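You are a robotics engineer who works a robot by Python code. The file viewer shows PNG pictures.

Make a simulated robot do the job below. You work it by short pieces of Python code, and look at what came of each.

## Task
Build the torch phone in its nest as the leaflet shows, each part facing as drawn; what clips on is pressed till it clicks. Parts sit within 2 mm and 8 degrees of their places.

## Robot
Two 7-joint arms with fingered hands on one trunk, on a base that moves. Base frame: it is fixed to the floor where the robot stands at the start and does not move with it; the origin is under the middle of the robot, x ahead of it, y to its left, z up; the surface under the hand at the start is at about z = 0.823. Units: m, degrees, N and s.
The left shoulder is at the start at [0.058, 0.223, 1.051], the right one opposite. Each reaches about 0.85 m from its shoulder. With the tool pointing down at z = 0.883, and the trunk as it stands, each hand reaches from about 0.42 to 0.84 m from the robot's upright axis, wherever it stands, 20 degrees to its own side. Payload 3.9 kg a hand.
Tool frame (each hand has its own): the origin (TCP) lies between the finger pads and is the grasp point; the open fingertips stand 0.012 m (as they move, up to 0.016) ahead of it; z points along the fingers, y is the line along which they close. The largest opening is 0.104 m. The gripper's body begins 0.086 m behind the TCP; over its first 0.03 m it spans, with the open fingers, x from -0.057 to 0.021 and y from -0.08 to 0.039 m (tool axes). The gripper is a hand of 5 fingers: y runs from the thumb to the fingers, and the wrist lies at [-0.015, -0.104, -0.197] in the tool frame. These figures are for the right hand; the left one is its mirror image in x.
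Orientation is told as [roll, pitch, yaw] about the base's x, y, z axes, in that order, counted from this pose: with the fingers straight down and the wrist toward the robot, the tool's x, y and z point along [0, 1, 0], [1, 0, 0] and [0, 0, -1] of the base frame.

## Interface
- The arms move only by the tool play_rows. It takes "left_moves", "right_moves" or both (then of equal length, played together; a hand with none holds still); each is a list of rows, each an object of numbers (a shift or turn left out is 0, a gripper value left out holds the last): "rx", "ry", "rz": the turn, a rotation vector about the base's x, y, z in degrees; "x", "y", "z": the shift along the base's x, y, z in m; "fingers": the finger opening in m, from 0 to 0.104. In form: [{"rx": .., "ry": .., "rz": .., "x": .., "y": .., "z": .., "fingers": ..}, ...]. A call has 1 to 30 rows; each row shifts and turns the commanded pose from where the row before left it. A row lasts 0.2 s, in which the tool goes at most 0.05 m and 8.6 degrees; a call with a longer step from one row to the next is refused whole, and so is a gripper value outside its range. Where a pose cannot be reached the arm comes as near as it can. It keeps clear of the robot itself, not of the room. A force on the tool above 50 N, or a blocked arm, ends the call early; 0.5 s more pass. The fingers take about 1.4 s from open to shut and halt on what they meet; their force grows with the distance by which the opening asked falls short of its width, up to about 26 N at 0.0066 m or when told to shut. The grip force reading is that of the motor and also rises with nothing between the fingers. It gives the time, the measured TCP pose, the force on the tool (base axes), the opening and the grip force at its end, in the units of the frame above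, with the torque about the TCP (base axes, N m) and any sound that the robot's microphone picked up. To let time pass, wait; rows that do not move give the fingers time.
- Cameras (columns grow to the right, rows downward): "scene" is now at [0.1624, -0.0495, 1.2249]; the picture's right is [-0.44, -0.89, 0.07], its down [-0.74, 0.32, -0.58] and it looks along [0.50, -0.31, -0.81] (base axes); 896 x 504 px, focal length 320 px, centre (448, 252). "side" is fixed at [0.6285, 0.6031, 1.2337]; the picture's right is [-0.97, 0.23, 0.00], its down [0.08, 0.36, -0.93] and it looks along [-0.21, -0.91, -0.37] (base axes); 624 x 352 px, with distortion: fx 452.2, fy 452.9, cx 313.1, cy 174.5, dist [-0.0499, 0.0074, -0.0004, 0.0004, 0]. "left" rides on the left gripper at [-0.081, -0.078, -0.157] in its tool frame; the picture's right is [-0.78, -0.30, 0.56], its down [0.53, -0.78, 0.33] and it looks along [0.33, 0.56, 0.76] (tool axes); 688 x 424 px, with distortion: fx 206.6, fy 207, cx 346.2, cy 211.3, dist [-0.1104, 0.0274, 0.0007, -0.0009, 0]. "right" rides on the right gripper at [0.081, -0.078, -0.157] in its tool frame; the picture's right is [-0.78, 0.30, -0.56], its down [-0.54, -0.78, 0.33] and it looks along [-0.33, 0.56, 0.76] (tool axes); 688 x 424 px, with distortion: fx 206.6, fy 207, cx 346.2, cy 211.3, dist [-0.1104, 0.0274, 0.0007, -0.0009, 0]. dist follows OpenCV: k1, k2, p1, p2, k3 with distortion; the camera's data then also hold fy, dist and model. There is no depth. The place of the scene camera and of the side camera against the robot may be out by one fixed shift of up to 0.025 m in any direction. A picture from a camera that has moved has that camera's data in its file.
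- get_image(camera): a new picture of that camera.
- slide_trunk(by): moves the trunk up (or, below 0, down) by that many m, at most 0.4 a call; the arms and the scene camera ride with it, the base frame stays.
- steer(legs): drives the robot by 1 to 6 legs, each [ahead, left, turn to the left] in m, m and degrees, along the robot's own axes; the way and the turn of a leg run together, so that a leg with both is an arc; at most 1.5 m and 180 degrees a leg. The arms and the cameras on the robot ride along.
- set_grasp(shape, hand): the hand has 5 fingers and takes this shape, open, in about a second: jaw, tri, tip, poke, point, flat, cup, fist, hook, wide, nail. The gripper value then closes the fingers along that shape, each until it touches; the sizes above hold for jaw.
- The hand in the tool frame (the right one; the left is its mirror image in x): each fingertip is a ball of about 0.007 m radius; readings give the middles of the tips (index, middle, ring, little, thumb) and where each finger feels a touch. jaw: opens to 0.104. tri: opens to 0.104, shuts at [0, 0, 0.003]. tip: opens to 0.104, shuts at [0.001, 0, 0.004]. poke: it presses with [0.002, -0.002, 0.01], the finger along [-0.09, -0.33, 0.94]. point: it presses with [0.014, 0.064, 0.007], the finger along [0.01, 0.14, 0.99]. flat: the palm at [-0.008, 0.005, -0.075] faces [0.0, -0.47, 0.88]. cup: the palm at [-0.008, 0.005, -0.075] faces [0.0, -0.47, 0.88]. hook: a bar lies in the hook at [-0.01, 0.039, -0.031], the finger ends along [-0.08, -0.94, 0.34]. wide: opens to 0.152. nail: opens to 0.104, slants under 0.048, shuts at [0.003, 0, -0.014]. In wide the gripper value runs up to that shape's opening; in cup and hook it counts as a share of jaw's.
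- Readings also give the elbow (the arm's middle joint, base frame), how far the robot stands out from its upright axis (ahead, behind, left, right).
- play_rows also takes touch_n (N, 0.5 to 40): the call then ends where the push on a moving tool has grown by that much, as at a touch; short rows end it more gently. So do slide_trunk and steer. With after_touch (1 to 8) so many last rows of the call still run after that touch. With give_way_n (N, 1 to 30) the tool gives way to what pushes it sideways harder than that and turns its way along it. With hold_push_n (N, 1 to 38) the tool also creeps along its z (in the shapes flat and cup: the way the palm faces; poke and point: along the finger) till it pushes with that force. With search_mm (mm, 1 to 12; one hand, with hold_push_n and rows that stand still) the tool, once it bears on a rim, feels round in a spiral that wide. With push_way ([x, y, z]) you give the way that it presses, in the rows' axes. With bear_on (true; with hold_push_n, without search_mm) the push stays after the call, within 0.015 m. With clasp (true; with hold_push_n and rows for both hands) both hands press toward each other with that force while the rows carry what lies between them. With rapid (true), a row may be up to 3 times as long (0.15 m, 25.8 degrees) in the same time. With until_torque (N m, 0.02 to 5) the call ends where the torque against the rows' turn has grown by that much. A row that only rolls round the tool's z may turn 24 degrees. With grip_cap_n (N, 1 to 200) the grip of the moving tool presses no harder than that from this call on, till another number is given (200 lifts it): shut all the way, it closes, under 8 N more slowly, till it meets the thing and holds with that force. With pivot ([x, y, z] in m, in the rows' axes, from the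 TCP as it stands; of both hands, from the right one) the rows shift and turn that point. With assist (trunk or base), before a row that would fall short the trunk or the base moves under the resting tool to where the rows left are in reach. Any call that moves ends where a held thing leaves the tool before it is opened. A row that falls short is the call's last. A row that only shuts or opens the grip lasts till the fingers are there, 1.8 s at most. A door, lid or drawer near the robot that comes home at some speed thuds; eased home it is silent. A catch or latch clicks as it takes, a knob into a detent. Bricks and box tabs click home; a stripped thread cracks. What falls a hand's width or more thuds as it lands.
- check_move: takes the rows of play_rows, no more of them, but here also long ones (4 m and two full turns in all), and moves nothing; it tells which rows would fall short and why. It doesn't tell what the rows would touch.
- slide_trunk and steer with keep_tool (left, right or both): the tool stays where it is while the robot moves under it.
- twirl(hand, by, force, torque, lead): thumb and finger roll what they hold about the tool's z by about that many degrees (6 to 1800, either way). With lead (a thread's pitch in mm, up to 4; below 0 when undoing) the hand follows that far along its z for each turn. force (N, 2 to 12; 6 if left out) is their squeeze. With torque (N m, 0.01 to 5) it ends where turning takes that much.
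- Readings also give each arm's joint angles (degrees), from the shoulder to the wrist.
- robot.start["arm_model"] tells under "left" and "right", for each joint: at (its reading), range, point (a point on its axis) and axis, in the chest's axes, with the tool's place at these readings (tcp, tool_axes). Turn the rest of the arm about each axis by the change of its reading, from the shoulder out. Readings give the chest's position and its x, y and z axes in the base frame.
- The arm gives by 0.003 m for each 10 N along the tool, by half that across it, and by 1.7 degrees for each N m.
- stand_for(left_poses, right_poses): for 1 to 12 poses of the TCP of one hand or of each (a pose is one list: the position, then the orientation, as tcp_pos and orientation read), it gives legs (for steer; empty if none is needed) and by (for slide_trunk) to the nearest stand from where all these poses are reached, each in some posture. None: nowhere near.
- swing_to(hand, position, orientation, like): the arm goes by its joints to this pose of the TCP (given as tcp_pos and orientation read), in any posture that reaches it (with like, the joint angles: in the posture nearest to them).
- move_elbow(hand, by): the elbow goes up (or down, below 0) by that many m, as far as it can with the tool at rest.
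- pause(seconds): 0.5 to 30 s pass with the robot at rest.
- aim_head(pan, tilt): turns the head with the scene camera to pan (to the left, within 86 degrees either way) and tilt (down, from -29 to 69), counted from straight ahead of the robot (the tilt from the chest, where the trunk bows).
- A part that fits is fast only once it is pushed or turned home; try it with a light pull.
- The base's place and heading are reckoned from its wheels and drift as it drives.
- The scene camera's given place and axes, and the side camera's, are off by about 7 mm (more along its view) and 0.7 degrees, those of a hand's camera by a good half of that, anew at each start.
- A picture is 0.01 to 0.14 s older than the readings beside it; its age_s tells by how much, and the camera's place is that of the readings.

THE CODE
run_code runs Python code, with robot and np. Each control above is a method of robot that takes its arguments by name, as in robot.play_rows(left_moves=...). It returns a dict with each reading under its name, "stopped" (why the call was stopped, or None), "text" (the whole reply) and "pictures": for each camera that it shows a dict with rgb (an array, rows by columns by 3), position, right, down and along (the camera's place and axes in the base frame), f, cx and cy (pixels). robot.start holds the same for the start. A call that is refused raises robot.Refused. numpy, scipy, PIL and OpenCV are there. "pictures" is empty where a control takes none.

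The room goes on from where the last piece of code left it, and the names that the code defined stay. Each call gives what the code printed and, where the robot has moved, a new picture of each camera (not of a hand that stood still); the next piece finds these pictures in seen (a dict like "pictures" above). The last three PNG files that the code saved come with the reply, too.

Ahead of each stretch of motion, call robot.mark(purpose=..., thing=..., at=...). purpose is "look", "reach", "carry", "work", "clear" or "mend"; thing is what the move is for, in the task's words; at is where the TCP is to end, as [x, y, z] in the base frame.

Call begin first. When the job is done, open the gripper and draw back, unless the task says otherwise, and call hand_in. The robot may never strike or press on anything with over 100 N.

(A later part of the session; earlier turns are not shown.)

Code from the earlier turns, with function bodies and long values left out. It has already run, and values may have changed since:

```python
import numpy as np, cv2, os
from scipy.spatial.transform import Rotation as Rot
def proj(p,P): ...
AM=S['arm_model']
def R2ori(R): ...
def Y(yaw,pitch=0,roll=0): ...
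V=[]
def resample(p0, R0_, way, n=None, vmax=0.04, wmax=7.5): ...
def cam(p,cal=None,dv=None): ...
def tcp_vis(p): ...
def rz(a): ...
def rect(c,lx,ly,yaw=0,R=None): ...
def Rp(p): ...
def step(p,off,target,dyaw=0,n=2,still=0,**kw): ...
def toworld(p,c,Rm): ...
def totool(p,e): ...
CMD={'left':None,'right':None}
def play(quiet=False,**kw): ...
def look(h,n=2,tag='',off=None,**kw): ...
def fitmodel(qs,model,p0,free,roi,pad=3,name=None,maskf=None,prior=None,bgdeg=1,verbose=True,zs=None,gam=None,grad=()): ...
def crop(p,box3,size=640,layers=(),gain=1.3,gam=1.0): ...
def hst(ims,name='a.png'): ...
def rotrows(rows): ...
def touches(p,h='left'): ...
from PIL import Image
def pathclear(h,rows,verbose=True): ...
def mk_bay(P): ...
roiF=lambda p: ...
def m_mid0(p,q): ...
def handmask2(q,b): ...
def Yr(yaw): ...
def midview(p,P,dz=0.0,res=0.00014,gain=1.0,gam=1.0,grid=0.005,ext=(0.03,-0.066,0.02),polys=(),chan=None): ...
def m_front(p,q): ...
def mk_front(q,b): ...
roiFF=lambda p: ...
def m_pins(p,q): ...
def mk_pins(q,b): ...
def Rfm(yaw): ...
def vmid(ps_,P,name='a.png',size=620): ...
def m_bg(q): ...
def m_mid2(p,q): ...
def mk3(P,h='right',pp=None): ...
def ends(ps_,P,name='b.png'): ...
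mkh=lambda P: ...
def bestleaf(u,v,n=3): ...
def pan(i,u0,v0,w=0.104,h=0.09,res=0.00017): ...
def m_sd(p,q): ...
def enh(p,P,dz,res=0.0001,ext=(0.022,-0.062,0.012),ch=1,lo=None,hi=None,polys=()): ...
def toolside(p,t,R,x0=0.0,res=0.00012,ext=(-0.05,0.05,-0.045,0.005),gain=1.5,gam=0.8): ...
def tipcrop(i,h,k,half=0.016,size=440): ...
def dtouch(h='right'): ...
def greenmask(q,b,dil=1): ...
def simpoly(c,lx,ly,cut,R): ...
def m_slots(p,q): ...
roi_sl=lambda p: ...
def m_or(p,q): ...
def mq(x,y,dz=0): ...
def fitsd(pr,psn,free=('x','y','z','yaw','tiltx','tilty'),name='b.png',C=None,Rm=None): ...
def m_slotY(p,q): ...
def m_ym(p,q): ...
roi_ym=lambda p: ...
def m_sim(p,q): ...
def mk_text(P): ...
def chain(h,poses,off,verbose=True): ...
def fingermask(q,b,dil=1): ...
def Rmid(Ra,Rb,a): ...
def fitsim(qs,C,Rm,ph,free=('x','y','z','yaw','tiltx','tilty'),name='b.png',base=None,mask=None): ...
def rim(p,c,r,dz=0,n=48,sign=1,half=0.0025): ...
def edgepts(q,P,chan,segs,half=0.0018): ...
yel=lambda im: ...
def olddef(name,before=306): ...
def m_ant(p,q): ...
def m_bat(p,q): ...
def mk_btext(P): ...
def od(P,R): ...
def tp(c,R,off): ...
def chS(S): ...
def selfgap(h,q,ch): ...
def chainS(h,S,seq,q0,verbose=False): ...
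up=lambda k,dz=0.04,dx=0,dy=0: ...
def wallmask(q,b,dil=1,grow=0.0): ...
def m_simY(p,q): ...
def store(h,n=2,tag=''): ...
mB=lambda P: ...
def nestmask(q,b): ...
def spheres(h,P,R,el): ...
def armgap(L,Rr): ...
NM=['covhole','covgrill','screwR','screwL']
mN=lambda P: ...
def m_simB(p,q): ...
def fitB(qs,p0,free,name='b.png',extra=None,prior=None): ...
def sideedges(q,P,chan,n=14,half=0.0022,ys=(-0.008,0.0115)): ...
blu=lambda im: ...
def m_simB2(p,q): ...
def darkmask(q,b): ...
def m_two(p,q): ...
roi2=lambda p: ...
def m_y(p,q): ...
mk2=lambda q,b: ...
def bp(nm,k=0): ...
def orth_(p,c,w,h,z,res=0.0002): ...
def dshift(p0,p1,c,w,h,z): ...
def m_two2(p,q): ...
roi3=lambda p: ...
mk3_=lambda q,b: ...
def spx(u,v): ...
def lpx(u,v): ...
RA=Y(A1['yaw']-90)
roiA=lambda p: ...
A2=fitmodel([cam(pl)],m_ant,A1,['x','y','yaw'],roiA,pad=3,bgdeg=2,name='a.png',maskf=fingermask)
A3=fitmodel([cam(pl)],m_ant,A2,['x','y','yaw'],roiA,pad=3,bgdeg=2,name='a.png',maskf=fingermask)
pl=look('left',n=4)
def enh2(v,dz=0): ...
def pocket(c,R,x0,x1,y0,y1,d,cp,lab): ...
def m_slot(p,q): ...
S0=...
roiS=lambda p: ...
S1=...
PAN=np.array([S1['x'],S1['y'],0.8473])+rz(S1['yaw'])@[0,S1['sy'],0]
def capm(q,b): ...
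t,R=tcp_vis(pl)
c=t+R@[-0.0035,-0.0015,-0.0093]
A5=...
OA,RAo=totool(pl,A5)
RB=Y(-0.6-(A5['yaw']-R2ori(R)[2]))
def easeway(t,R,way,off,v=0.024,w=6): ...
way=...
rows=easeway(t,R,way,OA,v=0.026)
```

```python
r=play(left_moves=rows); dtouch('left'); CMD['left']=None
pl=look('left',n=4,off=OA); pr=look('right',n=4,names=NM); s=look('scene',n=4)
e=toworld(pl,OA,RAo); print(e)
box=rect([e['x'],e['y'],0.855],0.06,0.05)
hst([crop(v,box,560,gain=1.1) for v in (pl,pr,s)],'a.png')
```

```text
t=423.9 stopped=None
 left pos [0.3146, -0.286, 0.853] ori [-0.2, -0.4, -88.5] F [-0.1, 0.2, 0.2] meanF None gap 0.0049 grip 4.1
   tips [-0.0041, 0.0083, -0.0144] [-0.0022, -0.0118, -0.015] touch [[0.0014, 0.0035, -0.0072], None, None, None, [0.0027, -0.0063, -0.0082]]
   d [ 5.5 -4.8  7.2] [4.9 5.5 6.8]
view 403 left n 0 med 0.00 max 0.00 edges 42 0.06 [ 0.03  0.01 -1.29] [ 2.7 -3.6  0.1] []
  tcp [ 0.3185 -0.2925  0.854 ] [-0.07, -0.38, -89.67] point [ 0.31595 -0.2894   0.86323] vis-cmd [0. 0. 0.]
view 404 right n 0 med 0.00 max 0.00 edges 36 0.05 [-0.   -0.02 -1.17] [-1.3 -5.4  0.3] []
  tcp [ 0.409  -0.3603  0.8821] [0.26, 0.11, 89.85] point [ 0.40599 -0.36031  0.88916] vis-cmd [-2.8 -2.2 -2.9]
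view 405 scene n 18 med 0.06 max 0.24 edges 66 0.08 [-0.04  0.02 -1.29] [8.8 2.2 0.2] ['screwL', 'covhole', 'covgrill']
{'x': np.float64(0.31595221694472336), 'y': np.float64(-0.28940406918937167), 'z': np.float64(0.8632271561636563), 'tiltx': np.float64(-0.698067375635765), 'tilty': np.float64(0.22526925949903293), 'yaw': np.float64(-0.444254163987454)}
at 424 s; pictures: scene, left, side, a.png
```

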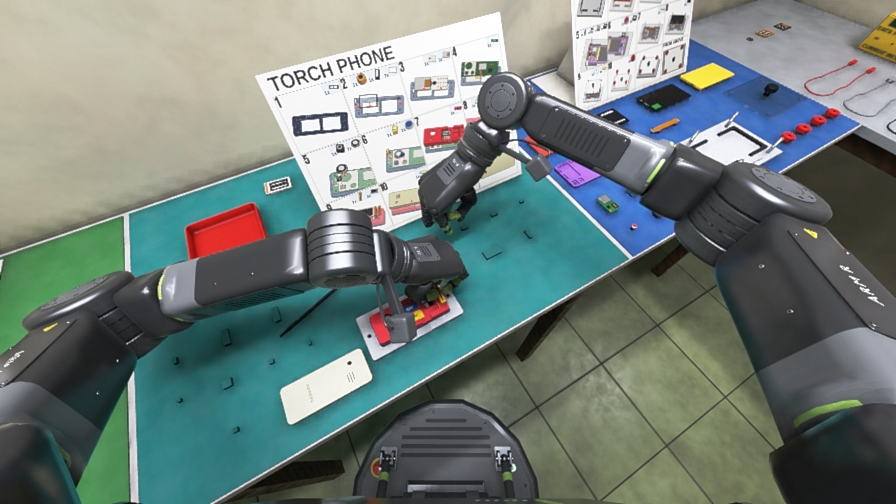

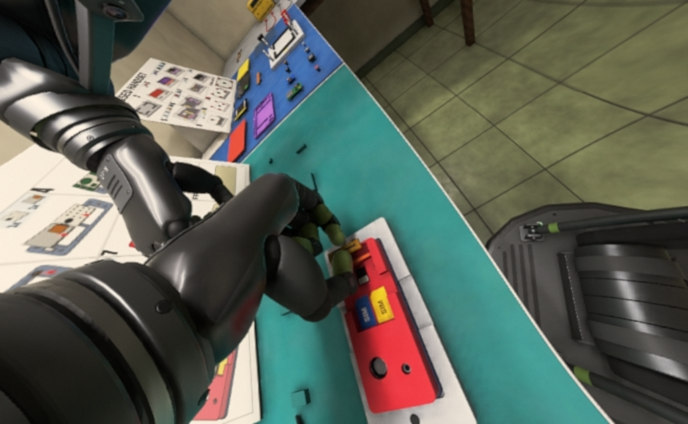

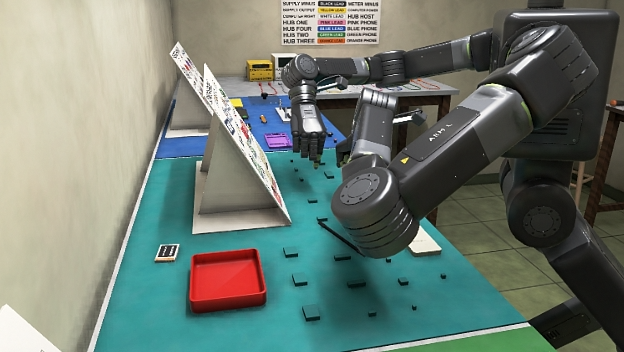

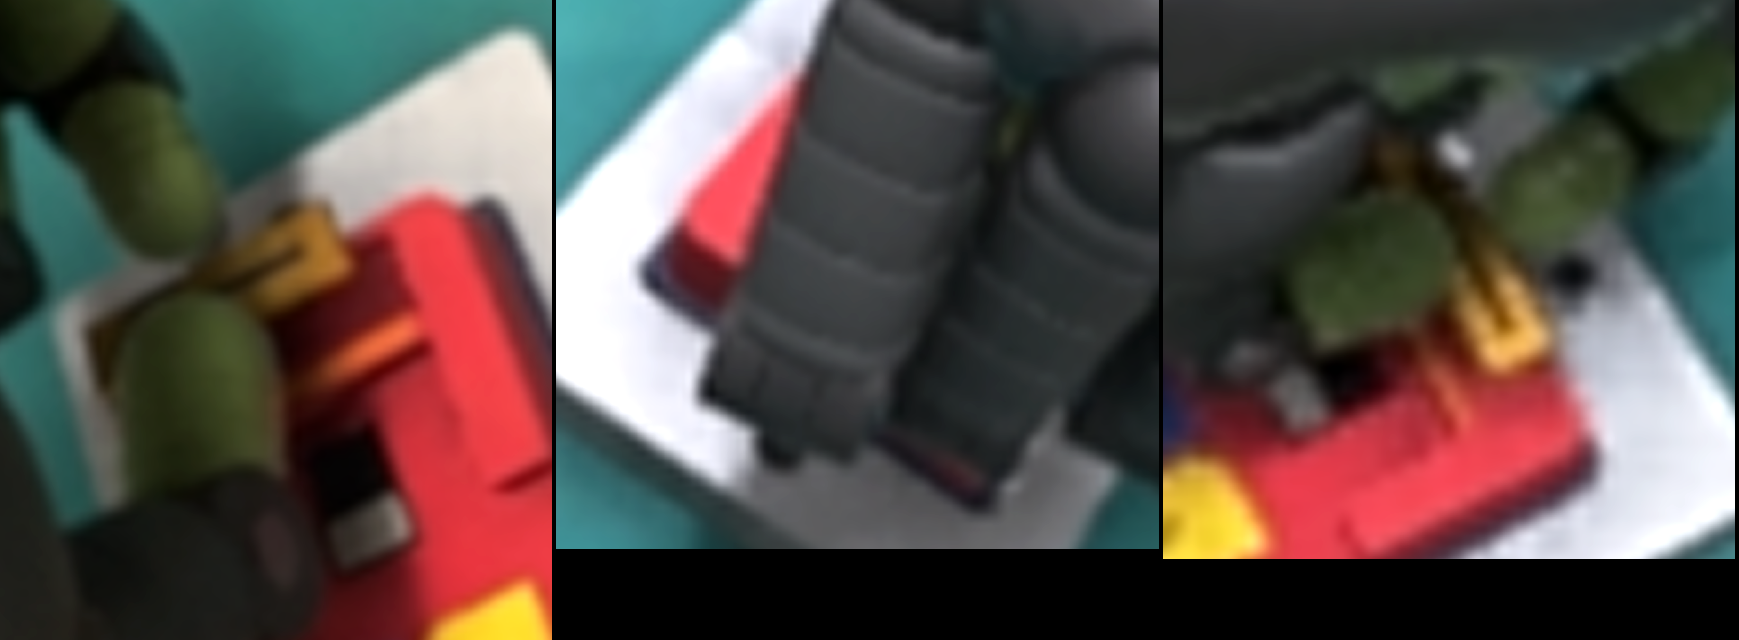

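```python
roiH=lambda p:rect([p['x'],p['y'],p['z']-0.001],0.036,0.012,yaw=p['yaw'])
_=fitmodel([cam(V[400])],m_ant,dict(A3,z=0.8256),['x','y','yaw','lx','ly','h','klx','kly','blur'],roiH,pad=3,bgdeg=2,maskf=capm,grad=('b',))
_=fitmodel([cam(V[399])],m_ant,dict(A2,z=0.8256),['x','y','yaw','lx','ly','h','klx','kly','blur'],roiH,pad=3,bgdeg=2,maskf=capm,grad=('b',))
_=fitmodel([cam(V[402])],m_ant,dict(A5),['x','y','yaw','lx','ly','h','klx','kly','blur'],roiH,pad=3,bgdeg=2,maskf=capm,grad=('b',),name='a.png')
```

```text
x=741.81(0.13) y=-211.26(0.06) yaw=17.41(0.29) lx=32.64(0.29) ly=8.06(0.18) h=3.29(0.35) klx=26.01(0.61) kly=1.22(0.11) blur=1.13(0.07) rms 3.2
x=740.24(0.24) y=-211.18(0.10) yaw=17.33(0.39) lx=32.43(0.52) ly=8.06(0.22) h=2.91(0.46) klx=26.36(0.76) kly=1.29(0.15) blur=1.22(0.09) rms 3.0
x=739.38(0.17) y=-206.99(0.13) yaw=14.67(0.57) lx=32.71(0.34) ly=8.47(0.22) h=3.04(0.48) klx=26.74(0.89) kly=0.88(0.54) blur=0.90(0.09) rms 4.3
at 424 s; pictures: a.png
```

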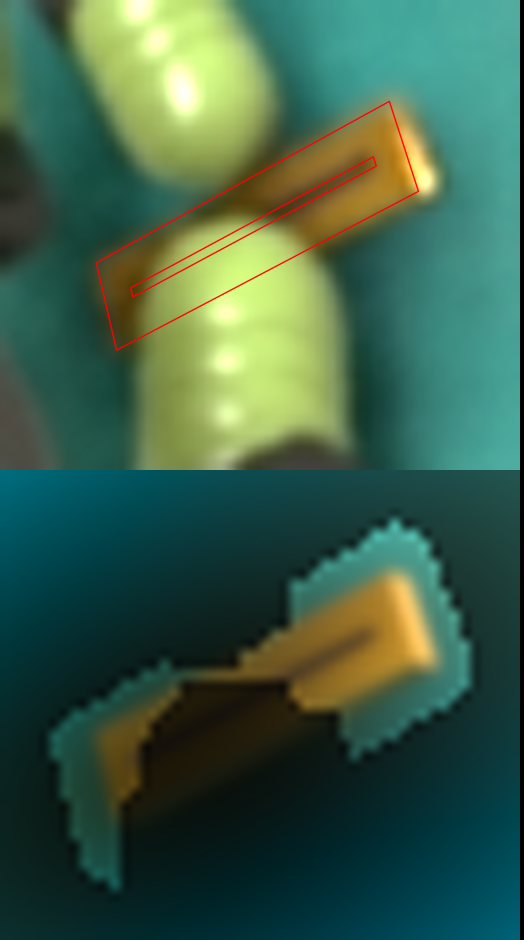

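```python
AD=dict(lx=0.0329,ly=0.0083,h=0.0027,klx=0.0263,kly=0.00125,blur=1.1)
t,R=tcp_vis(V[402]); c=t+R@[-0.0027,-0.0025,-0.0093]
A6=fitmodel([cam(V[402])],m_ant,dict(A5,x=c[0],y=c[1],z=c[2],**AD),['x','y','yaw'],roiH,pad=3,bgdeg=2,maskf=capm,grad=('b',))
OA,RAo=totool(V[402],A6); print(np.round(OA*1e3,2),A6['yaw']-R2ori(R)[2])
e=dict(toworld(pl,OA,RAo),**AD); print({k:round(float(v),5) for k,v in e.items()})
def antlayers(e): return [rect([e['x'],e['y'],e['z']],e['lx'],e['ly'],R=Rp(e)),rect([e['x'],e['y'],e['z']],e['klx'],e['kly'],R=Rp(e))]
box=rect([e['x'],e['y'],0.858],0.05,0.035)
slot=rect(PAN,0.0348,0.0102,yaw=-0.65)
```

```text
x=739.37(0.09) y=-206.95(0.14) yaw=14.68(0.60) rms 4.5
[-3.06 -2.44 -9.3 ] 87.25212198199382
{'x': 0.31543, 'y': -0.28998, 'z': 0.86324, 'tiltx': -0.70543, 'tilty': 0.20103, 'yaw': -2.42307, 'lx': 0.0329, 'ly': 0.0083, 'h': 0.0027, 'klx': 0.0263, 'kly': 0.00125, 'blur': 1.1}
at 424 s; pictures: none, as the robot has not moved
```

```python
def toolview(p,z=-0.0093,res=0.00006,ext=(0.025,0.012)):
    t,R=tcp_vis(p); xs=np.arange(-ext[0],ext[0],res)-0.003; ys=np.arange(ext[1],-ext[1],-res)-0.002; X,Yy=np.meshgrid(xs,ys)
    W=t+X[...,None]*R[:,0]+Yy[...,None]*R[:,1]+z*R[:,2]; q=cam(p); uv=proj(q,W.reshape(-1,3)).reshape(X.shape+(2,)).astype(np.float32)
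    return cv2.remap(q['rgbf'].astype(np.float32),uv[...,0],uv[...,1],cv2.INTER_CUBIC),xs,ys
out=[]
for i in (400,402,403):
    im,xs,ys=toolview(V[i]); ch=(im[...,0]-im[...,1])/(im.sum(2)+20); a=np.clip(255*(np.clip(im,0,255)/255)**0.6*1.1,0,255).astype(np.uint8)
    b=cv2.applyColorMap(np.clip((ch+0.35)*400,0,255).astype(np.uint8),cv2.COLORMAP_TURBO)[...,::-1].copy()
    for m in(a,b):
        for x in np.arange(-0.025,0.021,0.005):
            for y in np.arange(-0.01,0.011,0.002): cv2.circle(m,(int((x-xs[0])/0.00006),int((ys[0]-y)/0.00006)),2 if abs(y)<1e-6 else 1,(255,255,255),-1)
    out.append(np.hstack([a,b]))
Image.fromarray(np.vstack(out)).save('a.png')
```

```text
at 424 s; pictures: a.png
```

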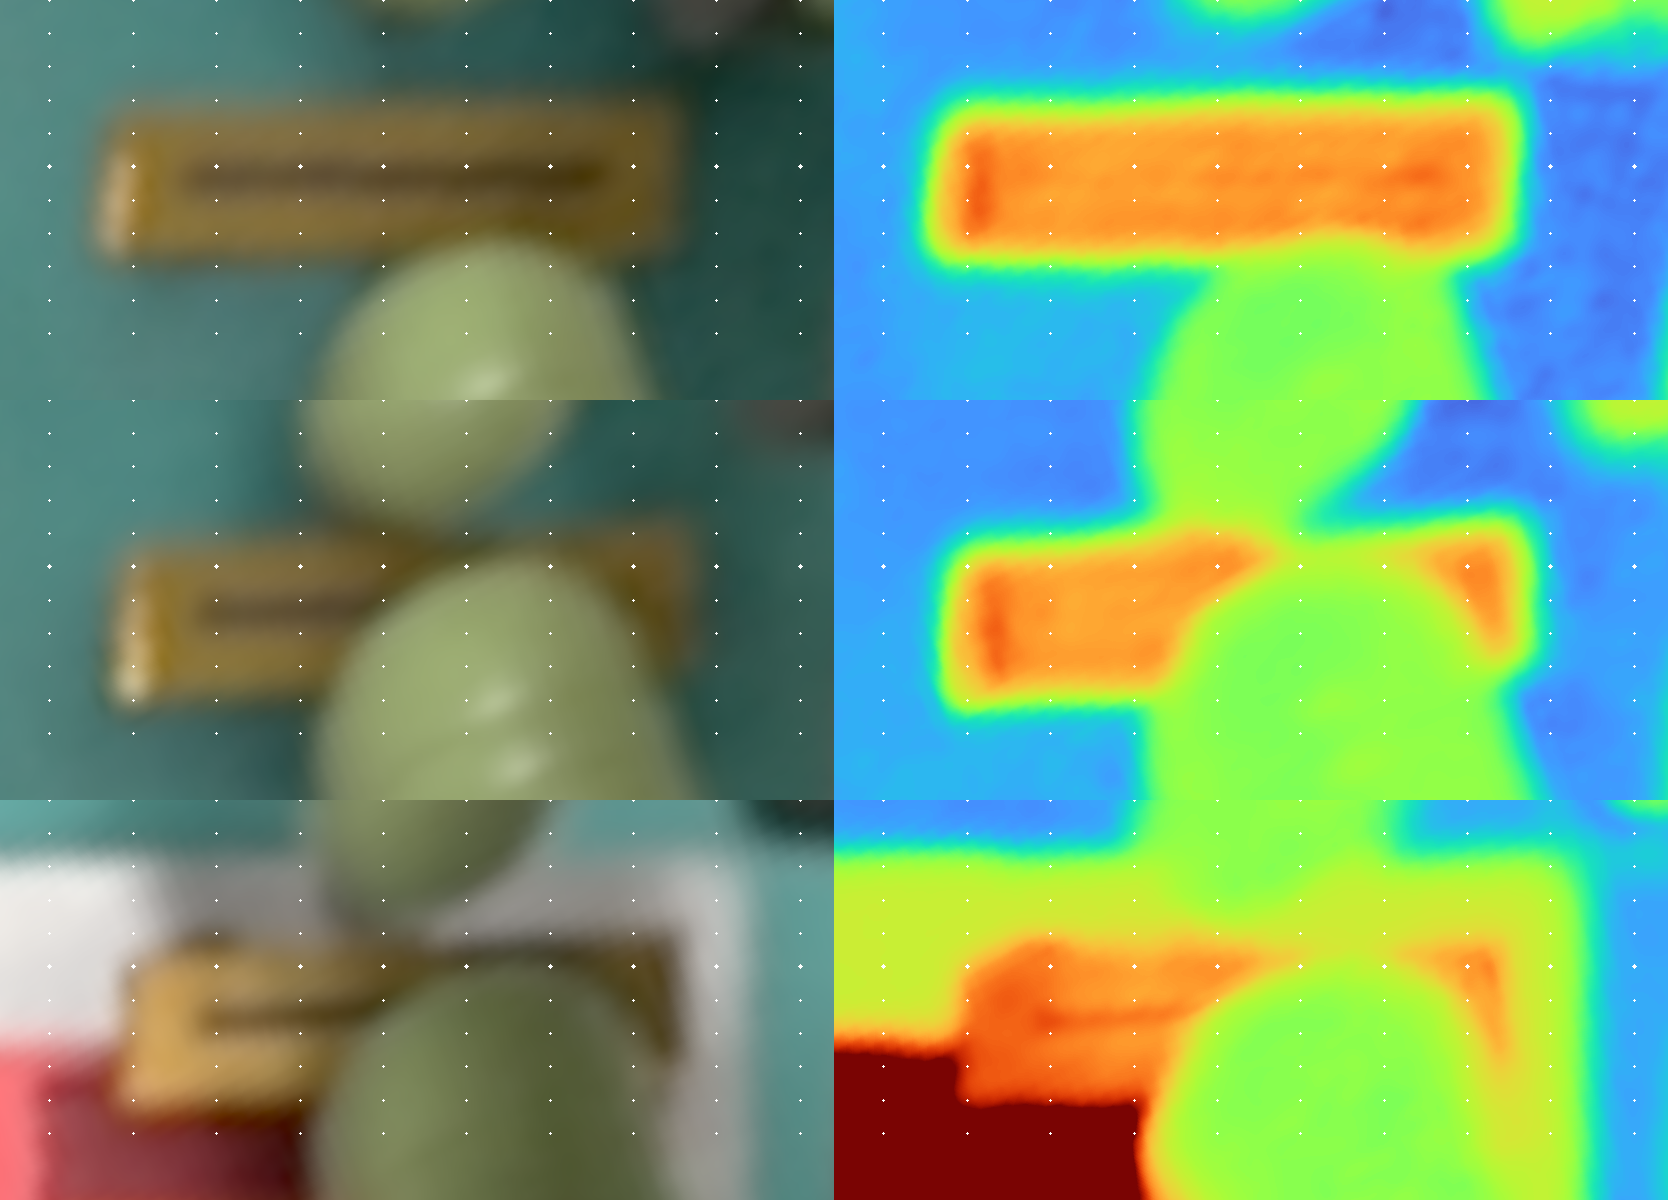

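```python
OA=np.array([-0.0031,-0.0028,-0.0093])
r=step(pl,OA,PAN+[0,0,0.0057],dyaw=0.75,n=3,still=1)
pl=look('left',n=6,off=OA); s=look('scene',n=6); dtouch('left')
def slotview(p,z,res=0.00006):
    xs=np.arange(-0.025,0.025,res); ys=np.arange(-0.012,0.012,res); X,Yy=np.meshgrid(xs,ys); R=rz(-0.65)
    W=np.r_[PAN[:2],z]+X[...,None]*R[:,0]+Yy[...,None]*R[:,1]; q=cam(p); uv=proj(q,W.reshape(-1,3)).reshape(X.shape+(2,)).astype(np.float32)
    im=cv2.remap(q['rgbf'].astype(np.float32),uv[...,0],uv[...,1],cv2.INTER_CUBIC); a=np.clip(255*(np.clip(im,0,255)/255)**0.65*1.05,0,255).astype(np.uint8).copy()
    for lx,ly,col in((0.0348,0.0102,(0,0,255)),(0.0263,0.0,(0,255,255))):
        u=np.array([[sx*lx/2+0.025,sy*ly/2+0.012] for sx,sy in((1,1),(-1,1),(-1,-1),(1,-1))])/res; cv2.polylines(a,[np.round(u*16).astype(np.int32)],True,col,1,cv2.LINE_AA,4)
    return a
t,R=tcp_vis(pl); zt=(t+R@OA)[2]
Image.fromarray(np.vstack([np.hstack([slotview(v,z) for v in(pl,s)]) for z in(zt,0.8473)])).save('a.png')
```

```text
step [  0.79   0.37 -10.24]
t=425.0 stopped=None
 left pos [0.3174, -0.2849, 0.8432] ori [-0.2, -0.4, -88.0] F [0.2, 0.6, -0.5] meanF None gap 0.0049 grip 3.9
   tips [-0.0041, 0.0083, -0.0144] [-0.0027, -0.0119, -0.0155] touch [[0.0001, 0.0018, -0.0082], None, None, None, [0.0002, -0.0076, -0.0067]]
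view 406 left n 0 med 0.00 max 0.00 edges 38 0.04 [ 0.02 -0.03 -1.19] [ 3.8 -3.1  0.1] []
  tcp [ 0.3195 -0.2913  0.8441] [-0.08, -0.29, -89.2] point [ 0.31638 -0.2885   0.85343] vis-cmd [0.2 0.8 0.4]
view 407 scene n 20 med 0.06 max 0.63 edges 63 0.09 [-0.03  0.01 -1.29] [8.7 2.2 0.1] ['screwL', 'covhole', 'covgrill']
   d [ 4.2 -6.5  6.2] [2.9 4.3 8.8]
at 425 s; pictures: scene, left, side, a.png
```

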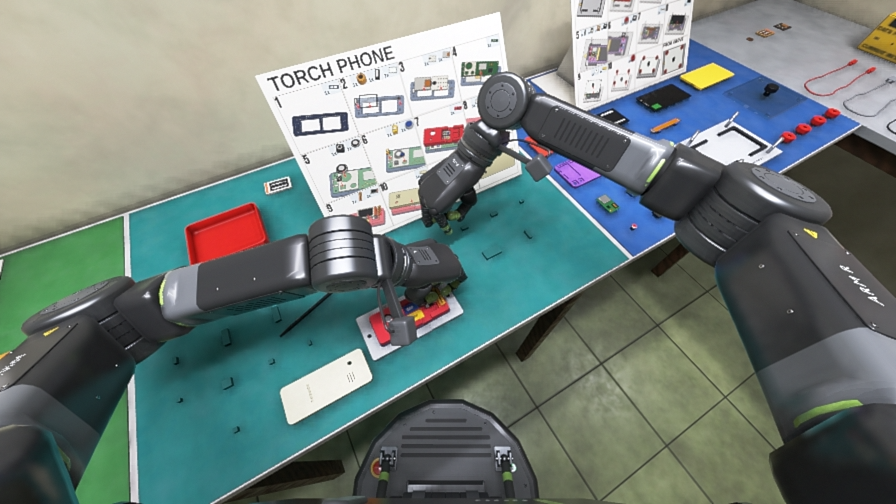

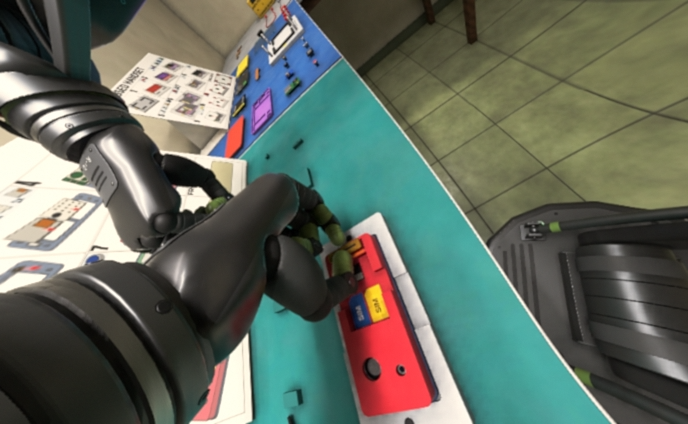

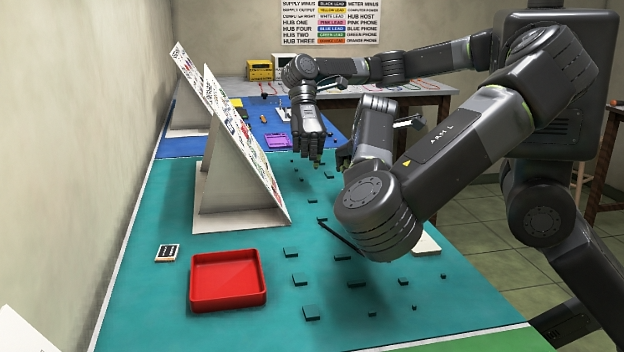

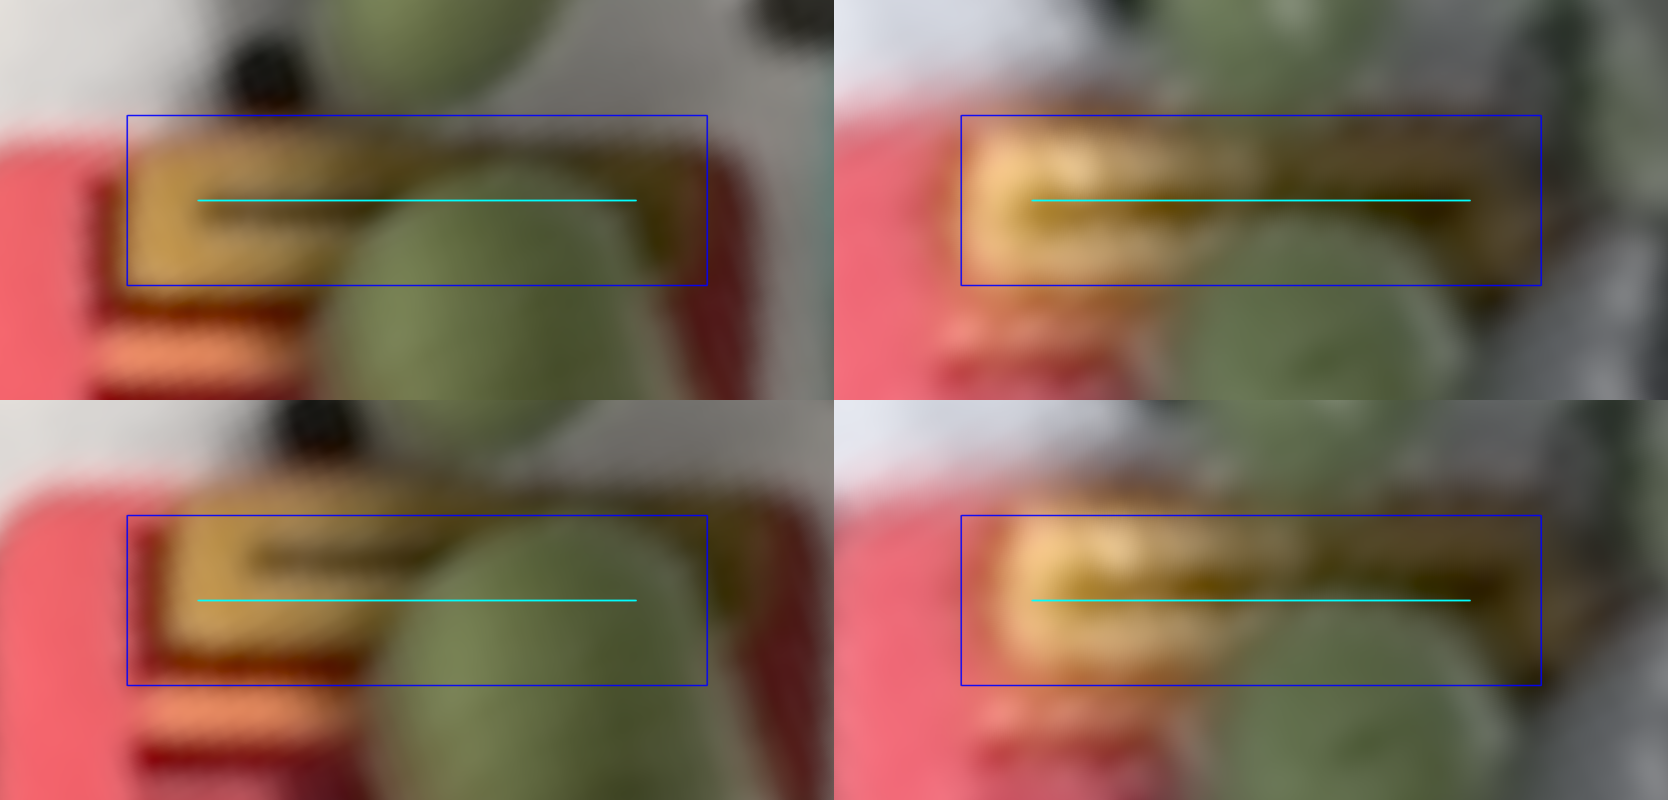

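```python
r=play(left_moves=[dict(y=-0.0007,x=0.0,z=-0.0015),dict(z=-0.001),dict(z=-0.0007),dict(z=-0.0006),dict(z=-0.0005)],touch_n=1.5)
pl=look('left',n=6,off=OA); s=look('scene',n=6); dtouch('left'); print(touches(pl))
t,R=tcp_vis(pl); zt=(t+R@OA)[2]
Image.fromarray(np.vstack([np.hstack([slotview(v,z) for v in(pl,s)]) for z in(zt,0.8473)])).save('a.png')
```

```text
t=426.6 stopped=stopped in row 5 (left hand): the force on the tool changed by as much as was asked; the commanded pose now lies on the row's line, as far along as the tool got
 left pos [0.3156, -0.2854, 0.8402] ori [-0.2, -0.4, -88.0] F [-0.4, 0.7, 0.1] meanF None gap 0.0045 grip 4.3
   tips [-0.0041, 0.0083, -0.0144] [-0.0027, -0.0119, -0.0155] touch [[0.001, 0.0017, -0.0081], None, None, None, [0.002, -0.0075, -0.0065]]
 stopped in row 5 (left hand): the force on the tool changed by as much as was asked; the commanded pose now lies on the row's line, as far along as the tool got
view 408 left n 0 med 0.00 max 0.00 edges 39 0.06 [ 0.02 -0.01 -1.32] [ 3.6 -3.9  0.2] []
  tcp [ 0.319  -0.2919  0.8412] [-0.16, -0.32, -89.17] point [ 0.31587 -0.28912  0.85047] vis-cmd [0. 0. 0.]
view 409 scene n 19 med 0.06 max 0.24 edges 61 0.09 [-0.04  0.02 -1.29] [8.8 2.2 0.1] ['screwL', 'covhole', 'covgrill']
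   d [ 5.1 -6.6  6.3] [4.7 4.4 9. ]
[[320.0, -293.6, 849.3], None, None, None, [320.9, -284.4, 847.6]]
at 427 s; pictures: scene, side, a.png
```

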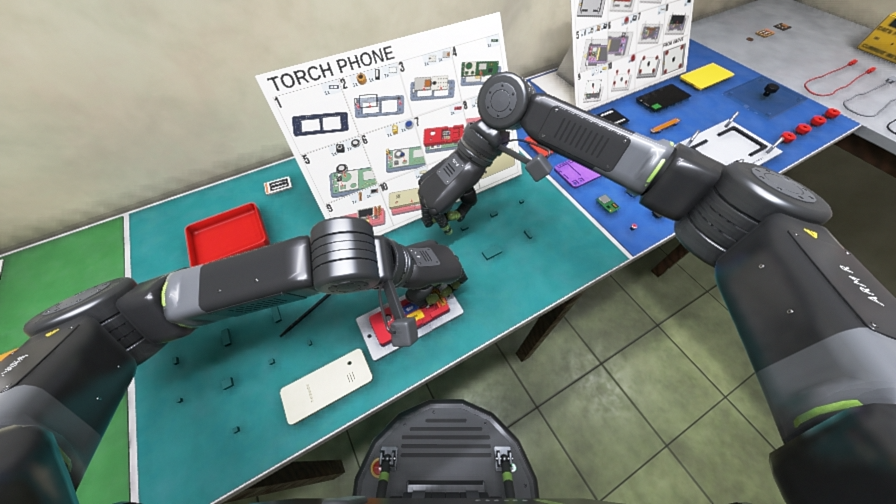

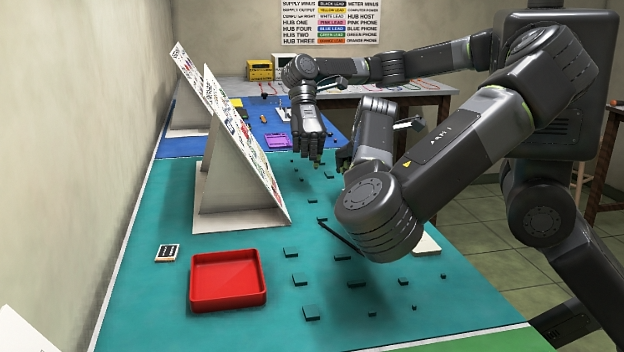

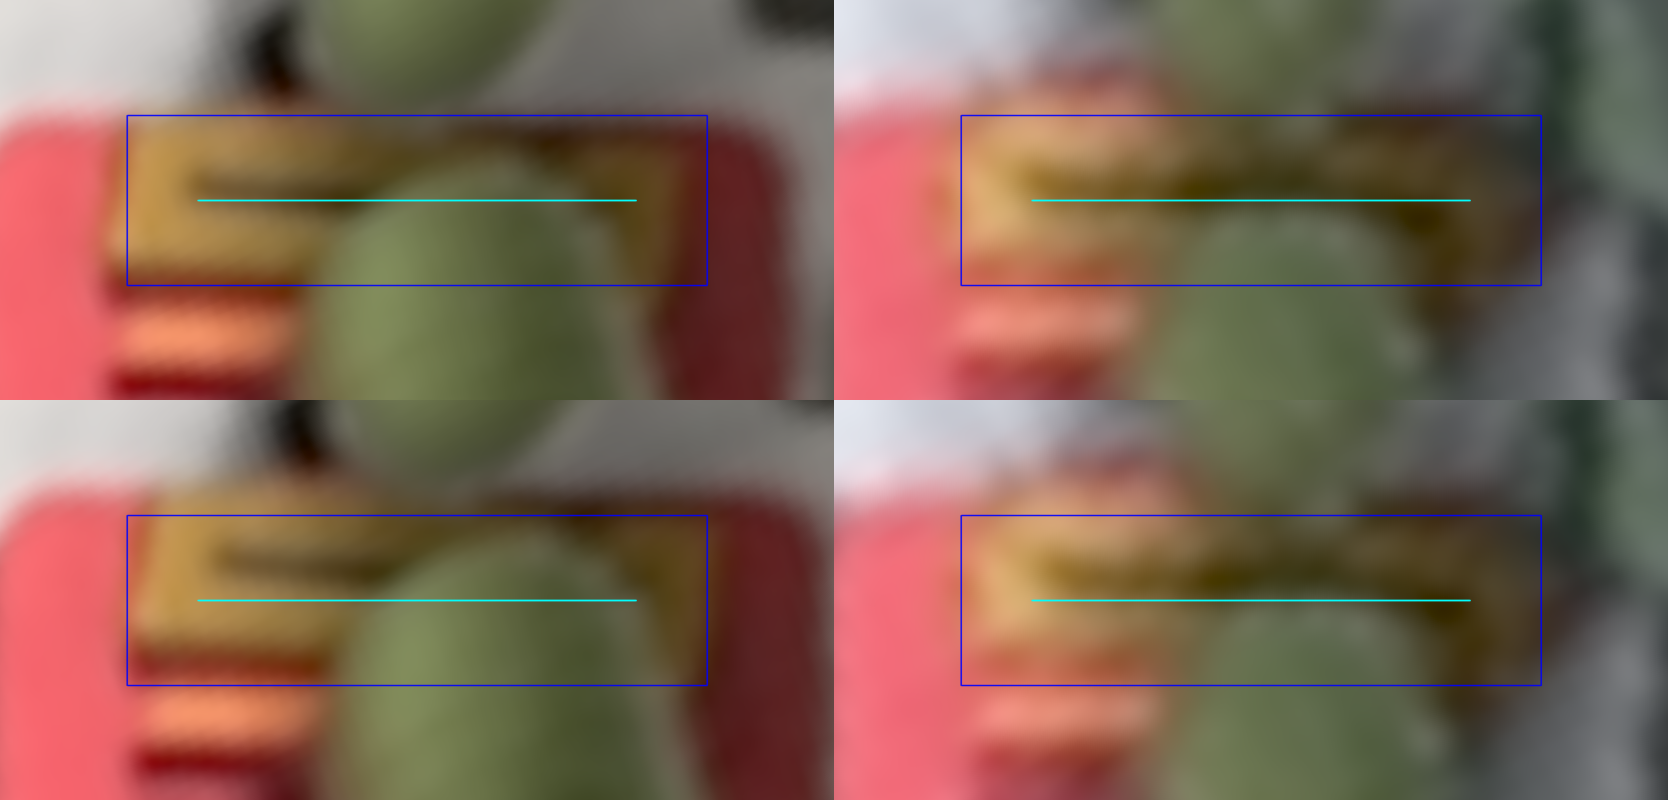

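```python
def stripe(p,z,xs=np.arange(-0.012,0.0125,0.0015)):
    R=rz(-0.65); ys=np.arange(-0.003,0.003,0.00005); out=[]; q=cam(p)
    for x in xs:
        W=np.array([np.r_[PAN[:2],z]+R@[x+dx,y,0] for y in ys for dx in(-0.0005,0,0.0005)]); uv=proj(q,W).astype(np.float32)
        v=cv2.remap(q['rgbf'].astype(np.float32),uv[:,0:1],uv[:,1:2],cv2.INTER_CUBIC)[:,0].reshape(len(ys),3,3).mean(1); g=np.log(v[:,:2].sum(1))
        from scipy.ndimage import gaussian_filter1d
        d2=gaussian_filter1d(g,14,order=2,mode='nearest'); i=np.argmax(d2[15:-15])+15; out.append(round(ys[i]*1e3,2))
    return out
print(np.round(np.arange(-0.012,0.0125,0.0015)*1e3,1).tolist())
for a,z in((406,0.85343),(407,0.85343),(408,0.85047),(409,0.85047)): print(a,stripe(V[a],z))
box=rect([PAN[0],PAN[1],0.849],0.05,0.035)
hst([crop(v,box,600,gain=1.3,gam=0.7) for v in (V[406],V[408],V[409])],'a.png')
```

```text
[-12.0, -10.5, -9.0, -7.5, -6.0, -4.5, -3.0, -1.5, -0.0, 1.5, 3.0, 4.5, 6.0, 7.5, 9.0, 10.5, 12.0]
406 [np.float64(0.6), np.float64(0.6), np.float64(0.65), np.float64(0.7), np.float64(0.65), np.float64(0.6), np.float64(0.45), np.float64(-0.25), np.float64(-1.4), np.float64(-2.15), np.float64(-2.25), np.float64(-2.25), np.float64(-2.25), np.float64(-2.25), np.float64(-2.25), np.float64(-2.05), np.float64(-0.3)]
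407 [np.float64(0.65), np.float64(0.75), np.float64(0.5), np.float64(0.45), np.float64(0.4), np.float64(0.4), np.float64(0.4), np.float64(0.15), np.float64(0.25), np.float64(-0.15), np.float64(-0.25), np.float64(-0.05), np.float64(0.15), np.float64(0.35), np.float64(0.45), np.float64(0.65), np.float64(0.35)]
408 [np.float64(-0.65), np.float64(-0.5), np.float64(-0.35), np.float64(-0.25), np.float64(-0.15), np.float64(-0.05), np.float64(-0.4), np.float64(-1.35), np.float64(-2.25), np.float64(-2.25), np.float64(0.95), np.float64(0.65), np.float64(0.95), np.float64(-2.25), np.float64(-2.25), np.float64(0.3), np.float64(0.3)]
409 [np.float64(-0.9), np.float64(-0.65), np.float64(-0.5), np.float64(-0.55), np.float64(-0.5), np.float64(-0.4), np.float64(-0.5), np.float64(-0.6), np.float64(-0.8), np.float64(-0.85), np.float64(-0.9), np.float64(-0.4), np.float64(-0.2), np.float64(0.3), np.float64(0.85), np.float64(1.05), np.float64(1.1)]
at 427 s; pictures: a.png
```

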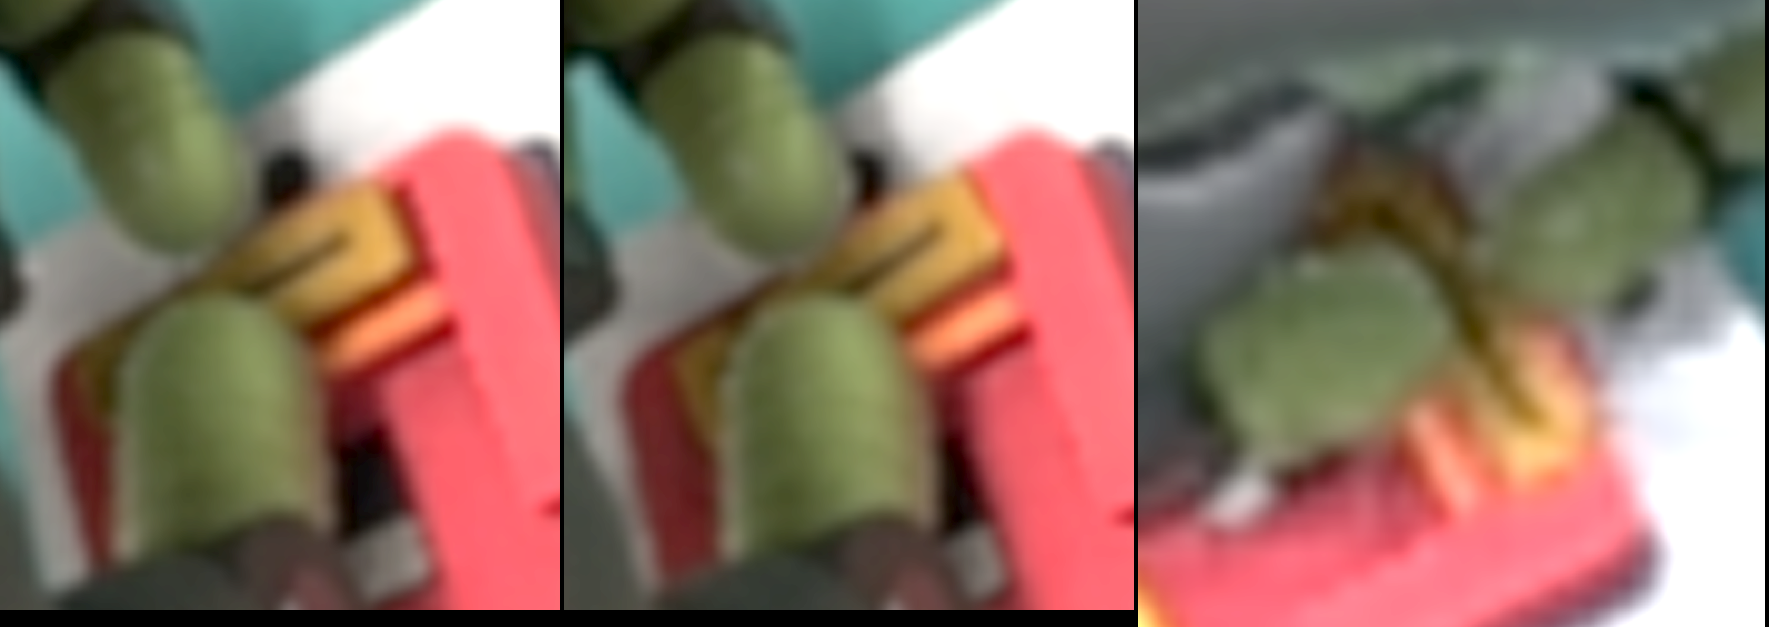

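```python
r=play(left_moves=[dict(z=0.0006),dict(rz=-4.3,x=0.0005,y=-0.0004),dict()])
pl=look('left',n=6,off=OA); s=look('scene',n=6); dtouch('left')
t,R=tcp_vis(pl); zt=(t+R@OA)[2]
for v in(pl,s): print([float(x) for x in stripe(v,zt)])
Image.fromarray(np.vstack([np.hstack([slotview(v,z) for v in(pl,s)]) for z in(zt,0.8473)])).save('a.png')
```

```text
t=427.4 stopped=None
 left pos [0.3167, -0.2862, 0.8416] ori [-0.3, -0.4, -92.0] F [-0.1, -0.1, 0.5] meanF None gap 0.0045 grip 4.3
   tips [-0.0041, 0.0083, -0.0144] [-0.0027, -0.0119, -0.0155] touch [[0.0012, 0.0014, -0.0087], None, None, None, [0.001, -0.0069, -0.0064]]
view 410 left n 0 med 0.00 max 0.00 edges 38 0.03 [-0.01 -0.04 -1.19] [ 4.6 -3.8  0.3] []
  tcp [ 0.3199 -0.2922  0.8417] [-0.15, -0.31, -93.18] point [ 0.31703 -0.2892   0.851  ] vis-cmd [ 0.5  0.1 -0.1]
view 411 scene n 18 med 0.06 max 0.24 edges 63 0.08 [-0.04  0.02 -1.29] [8.9 2.2 0.1] ['screwL', 'covhole', 'covgrill']
   d [ 5.3 -6.9  5.7] [3.7 5.  9.1]
[0.05, 0.0, -0.05, 0.0, -0.05, -0.1, -0.1, -0.55, -2.0, -2.25, -2.25, 0.5, 0.5, 0.7, 0.95, -2.25, -0.45]
[-0.35, -0.5, -0.2, -0.2, -0.5, -0.4, -0.25, -0.35, -0.75, -0.9, -1.05, -0.8, -0.75, -0.5, -0.1, 0.25, 0.4]
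at 427 s; pictures: scene, left, side, a.png
```

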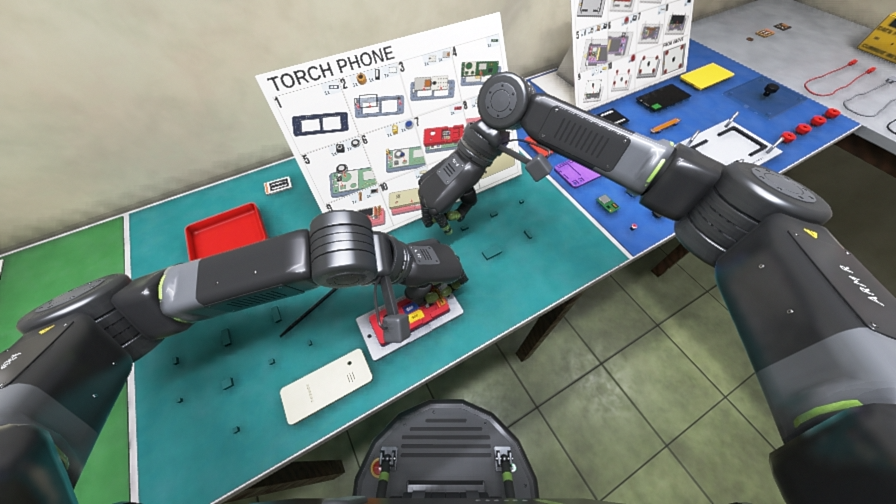

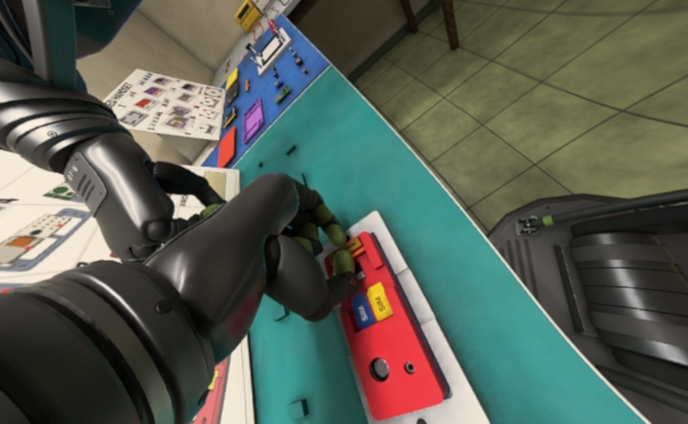

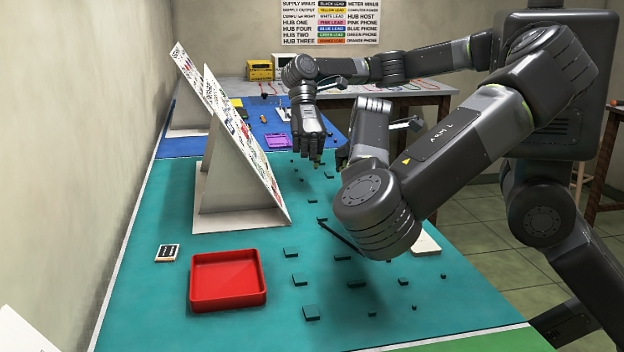

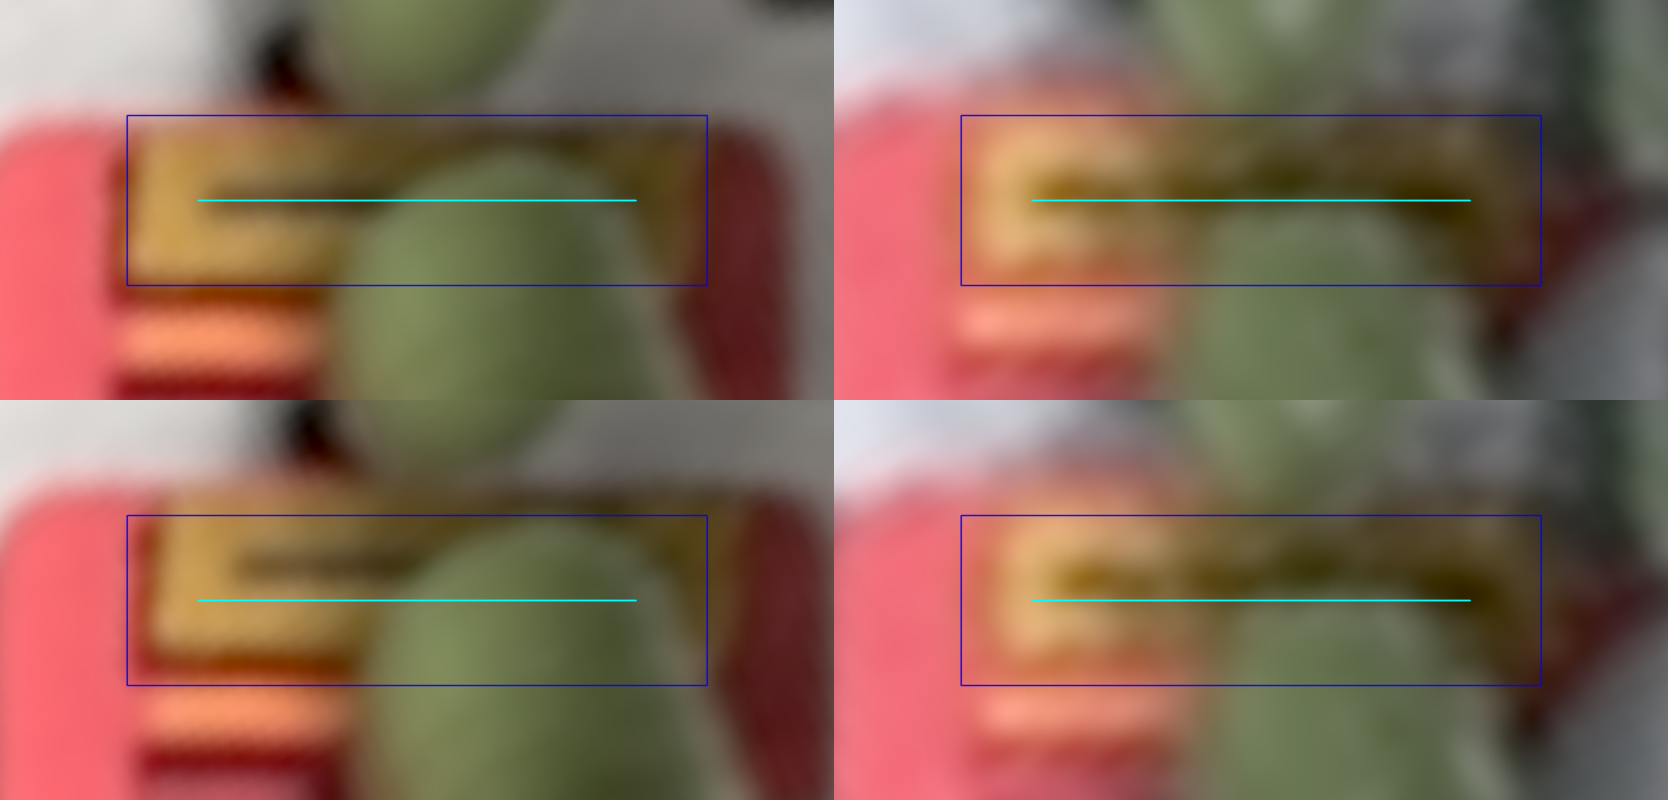

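```python
r=play(left_moves=[dict(fingers=0.0095),dict()])
pl=look('left',n=6,off=OA); s=look('scene',n=6); dtouch('left')
for v in(pl,s): print([float(x) for x in stripe(v,0.8476)])
Image.fromarray(np.vstack([np.hstack([slotview(v,z) for v in(pl,s)]) for z in(0.8476,0.8500)])).save('a.png')
```

```text
t=428.8 stopped=None
 left pos [0.3165, -0.2866, 0.8421] ori [-0.3, -0.4, -92.0] F [0.2, -0.1, 0.3] meanF [0.03, 0.07, 0.0] gap 0.0095 grip 0.1
   tips [-0.003, 0.0113, -0.0128] [-0.002, -0.0136, -0.0156] touch None
view 412 left n 0 med 0.00 max 0.00 edges 38 0.05 [-0.01 -0.04 -1.2 ] [ 4.4 -4.   0.3] []
  tcp [ 0.3195 -0.2928  0.8423] [-0.15, -0.35, -93.17] point [ 0.3166  -0.28974  0.85158] vis-cmd [ 0.  -0.4  0.5]
view 413 scene n 18 med 0.06 max 0.24 edges 59 0.08 [-0.04  0.02 -1.29] [8.8 2.3 0.1] ['screwL', 'covhole', 'covgrill']
   d None None
[0.95, 0.7, 0.4, 0.15, -0.05, -0.2, -0.5, -0.75, -1.45, -2.25, 0.7, -0.5, -2.1, -1.95, -1.95, 2.2, 2.1]
[1.1, 0.95, 0.85, 0.85, 0.4, 0.1, 0.1, -0.2, -0.65, -0.85, -1.05, -1.45, -1.45, -1.4, -1.55, -1.6, -1.7]
at 429 s; pictures: scene, left, side, a.png
```

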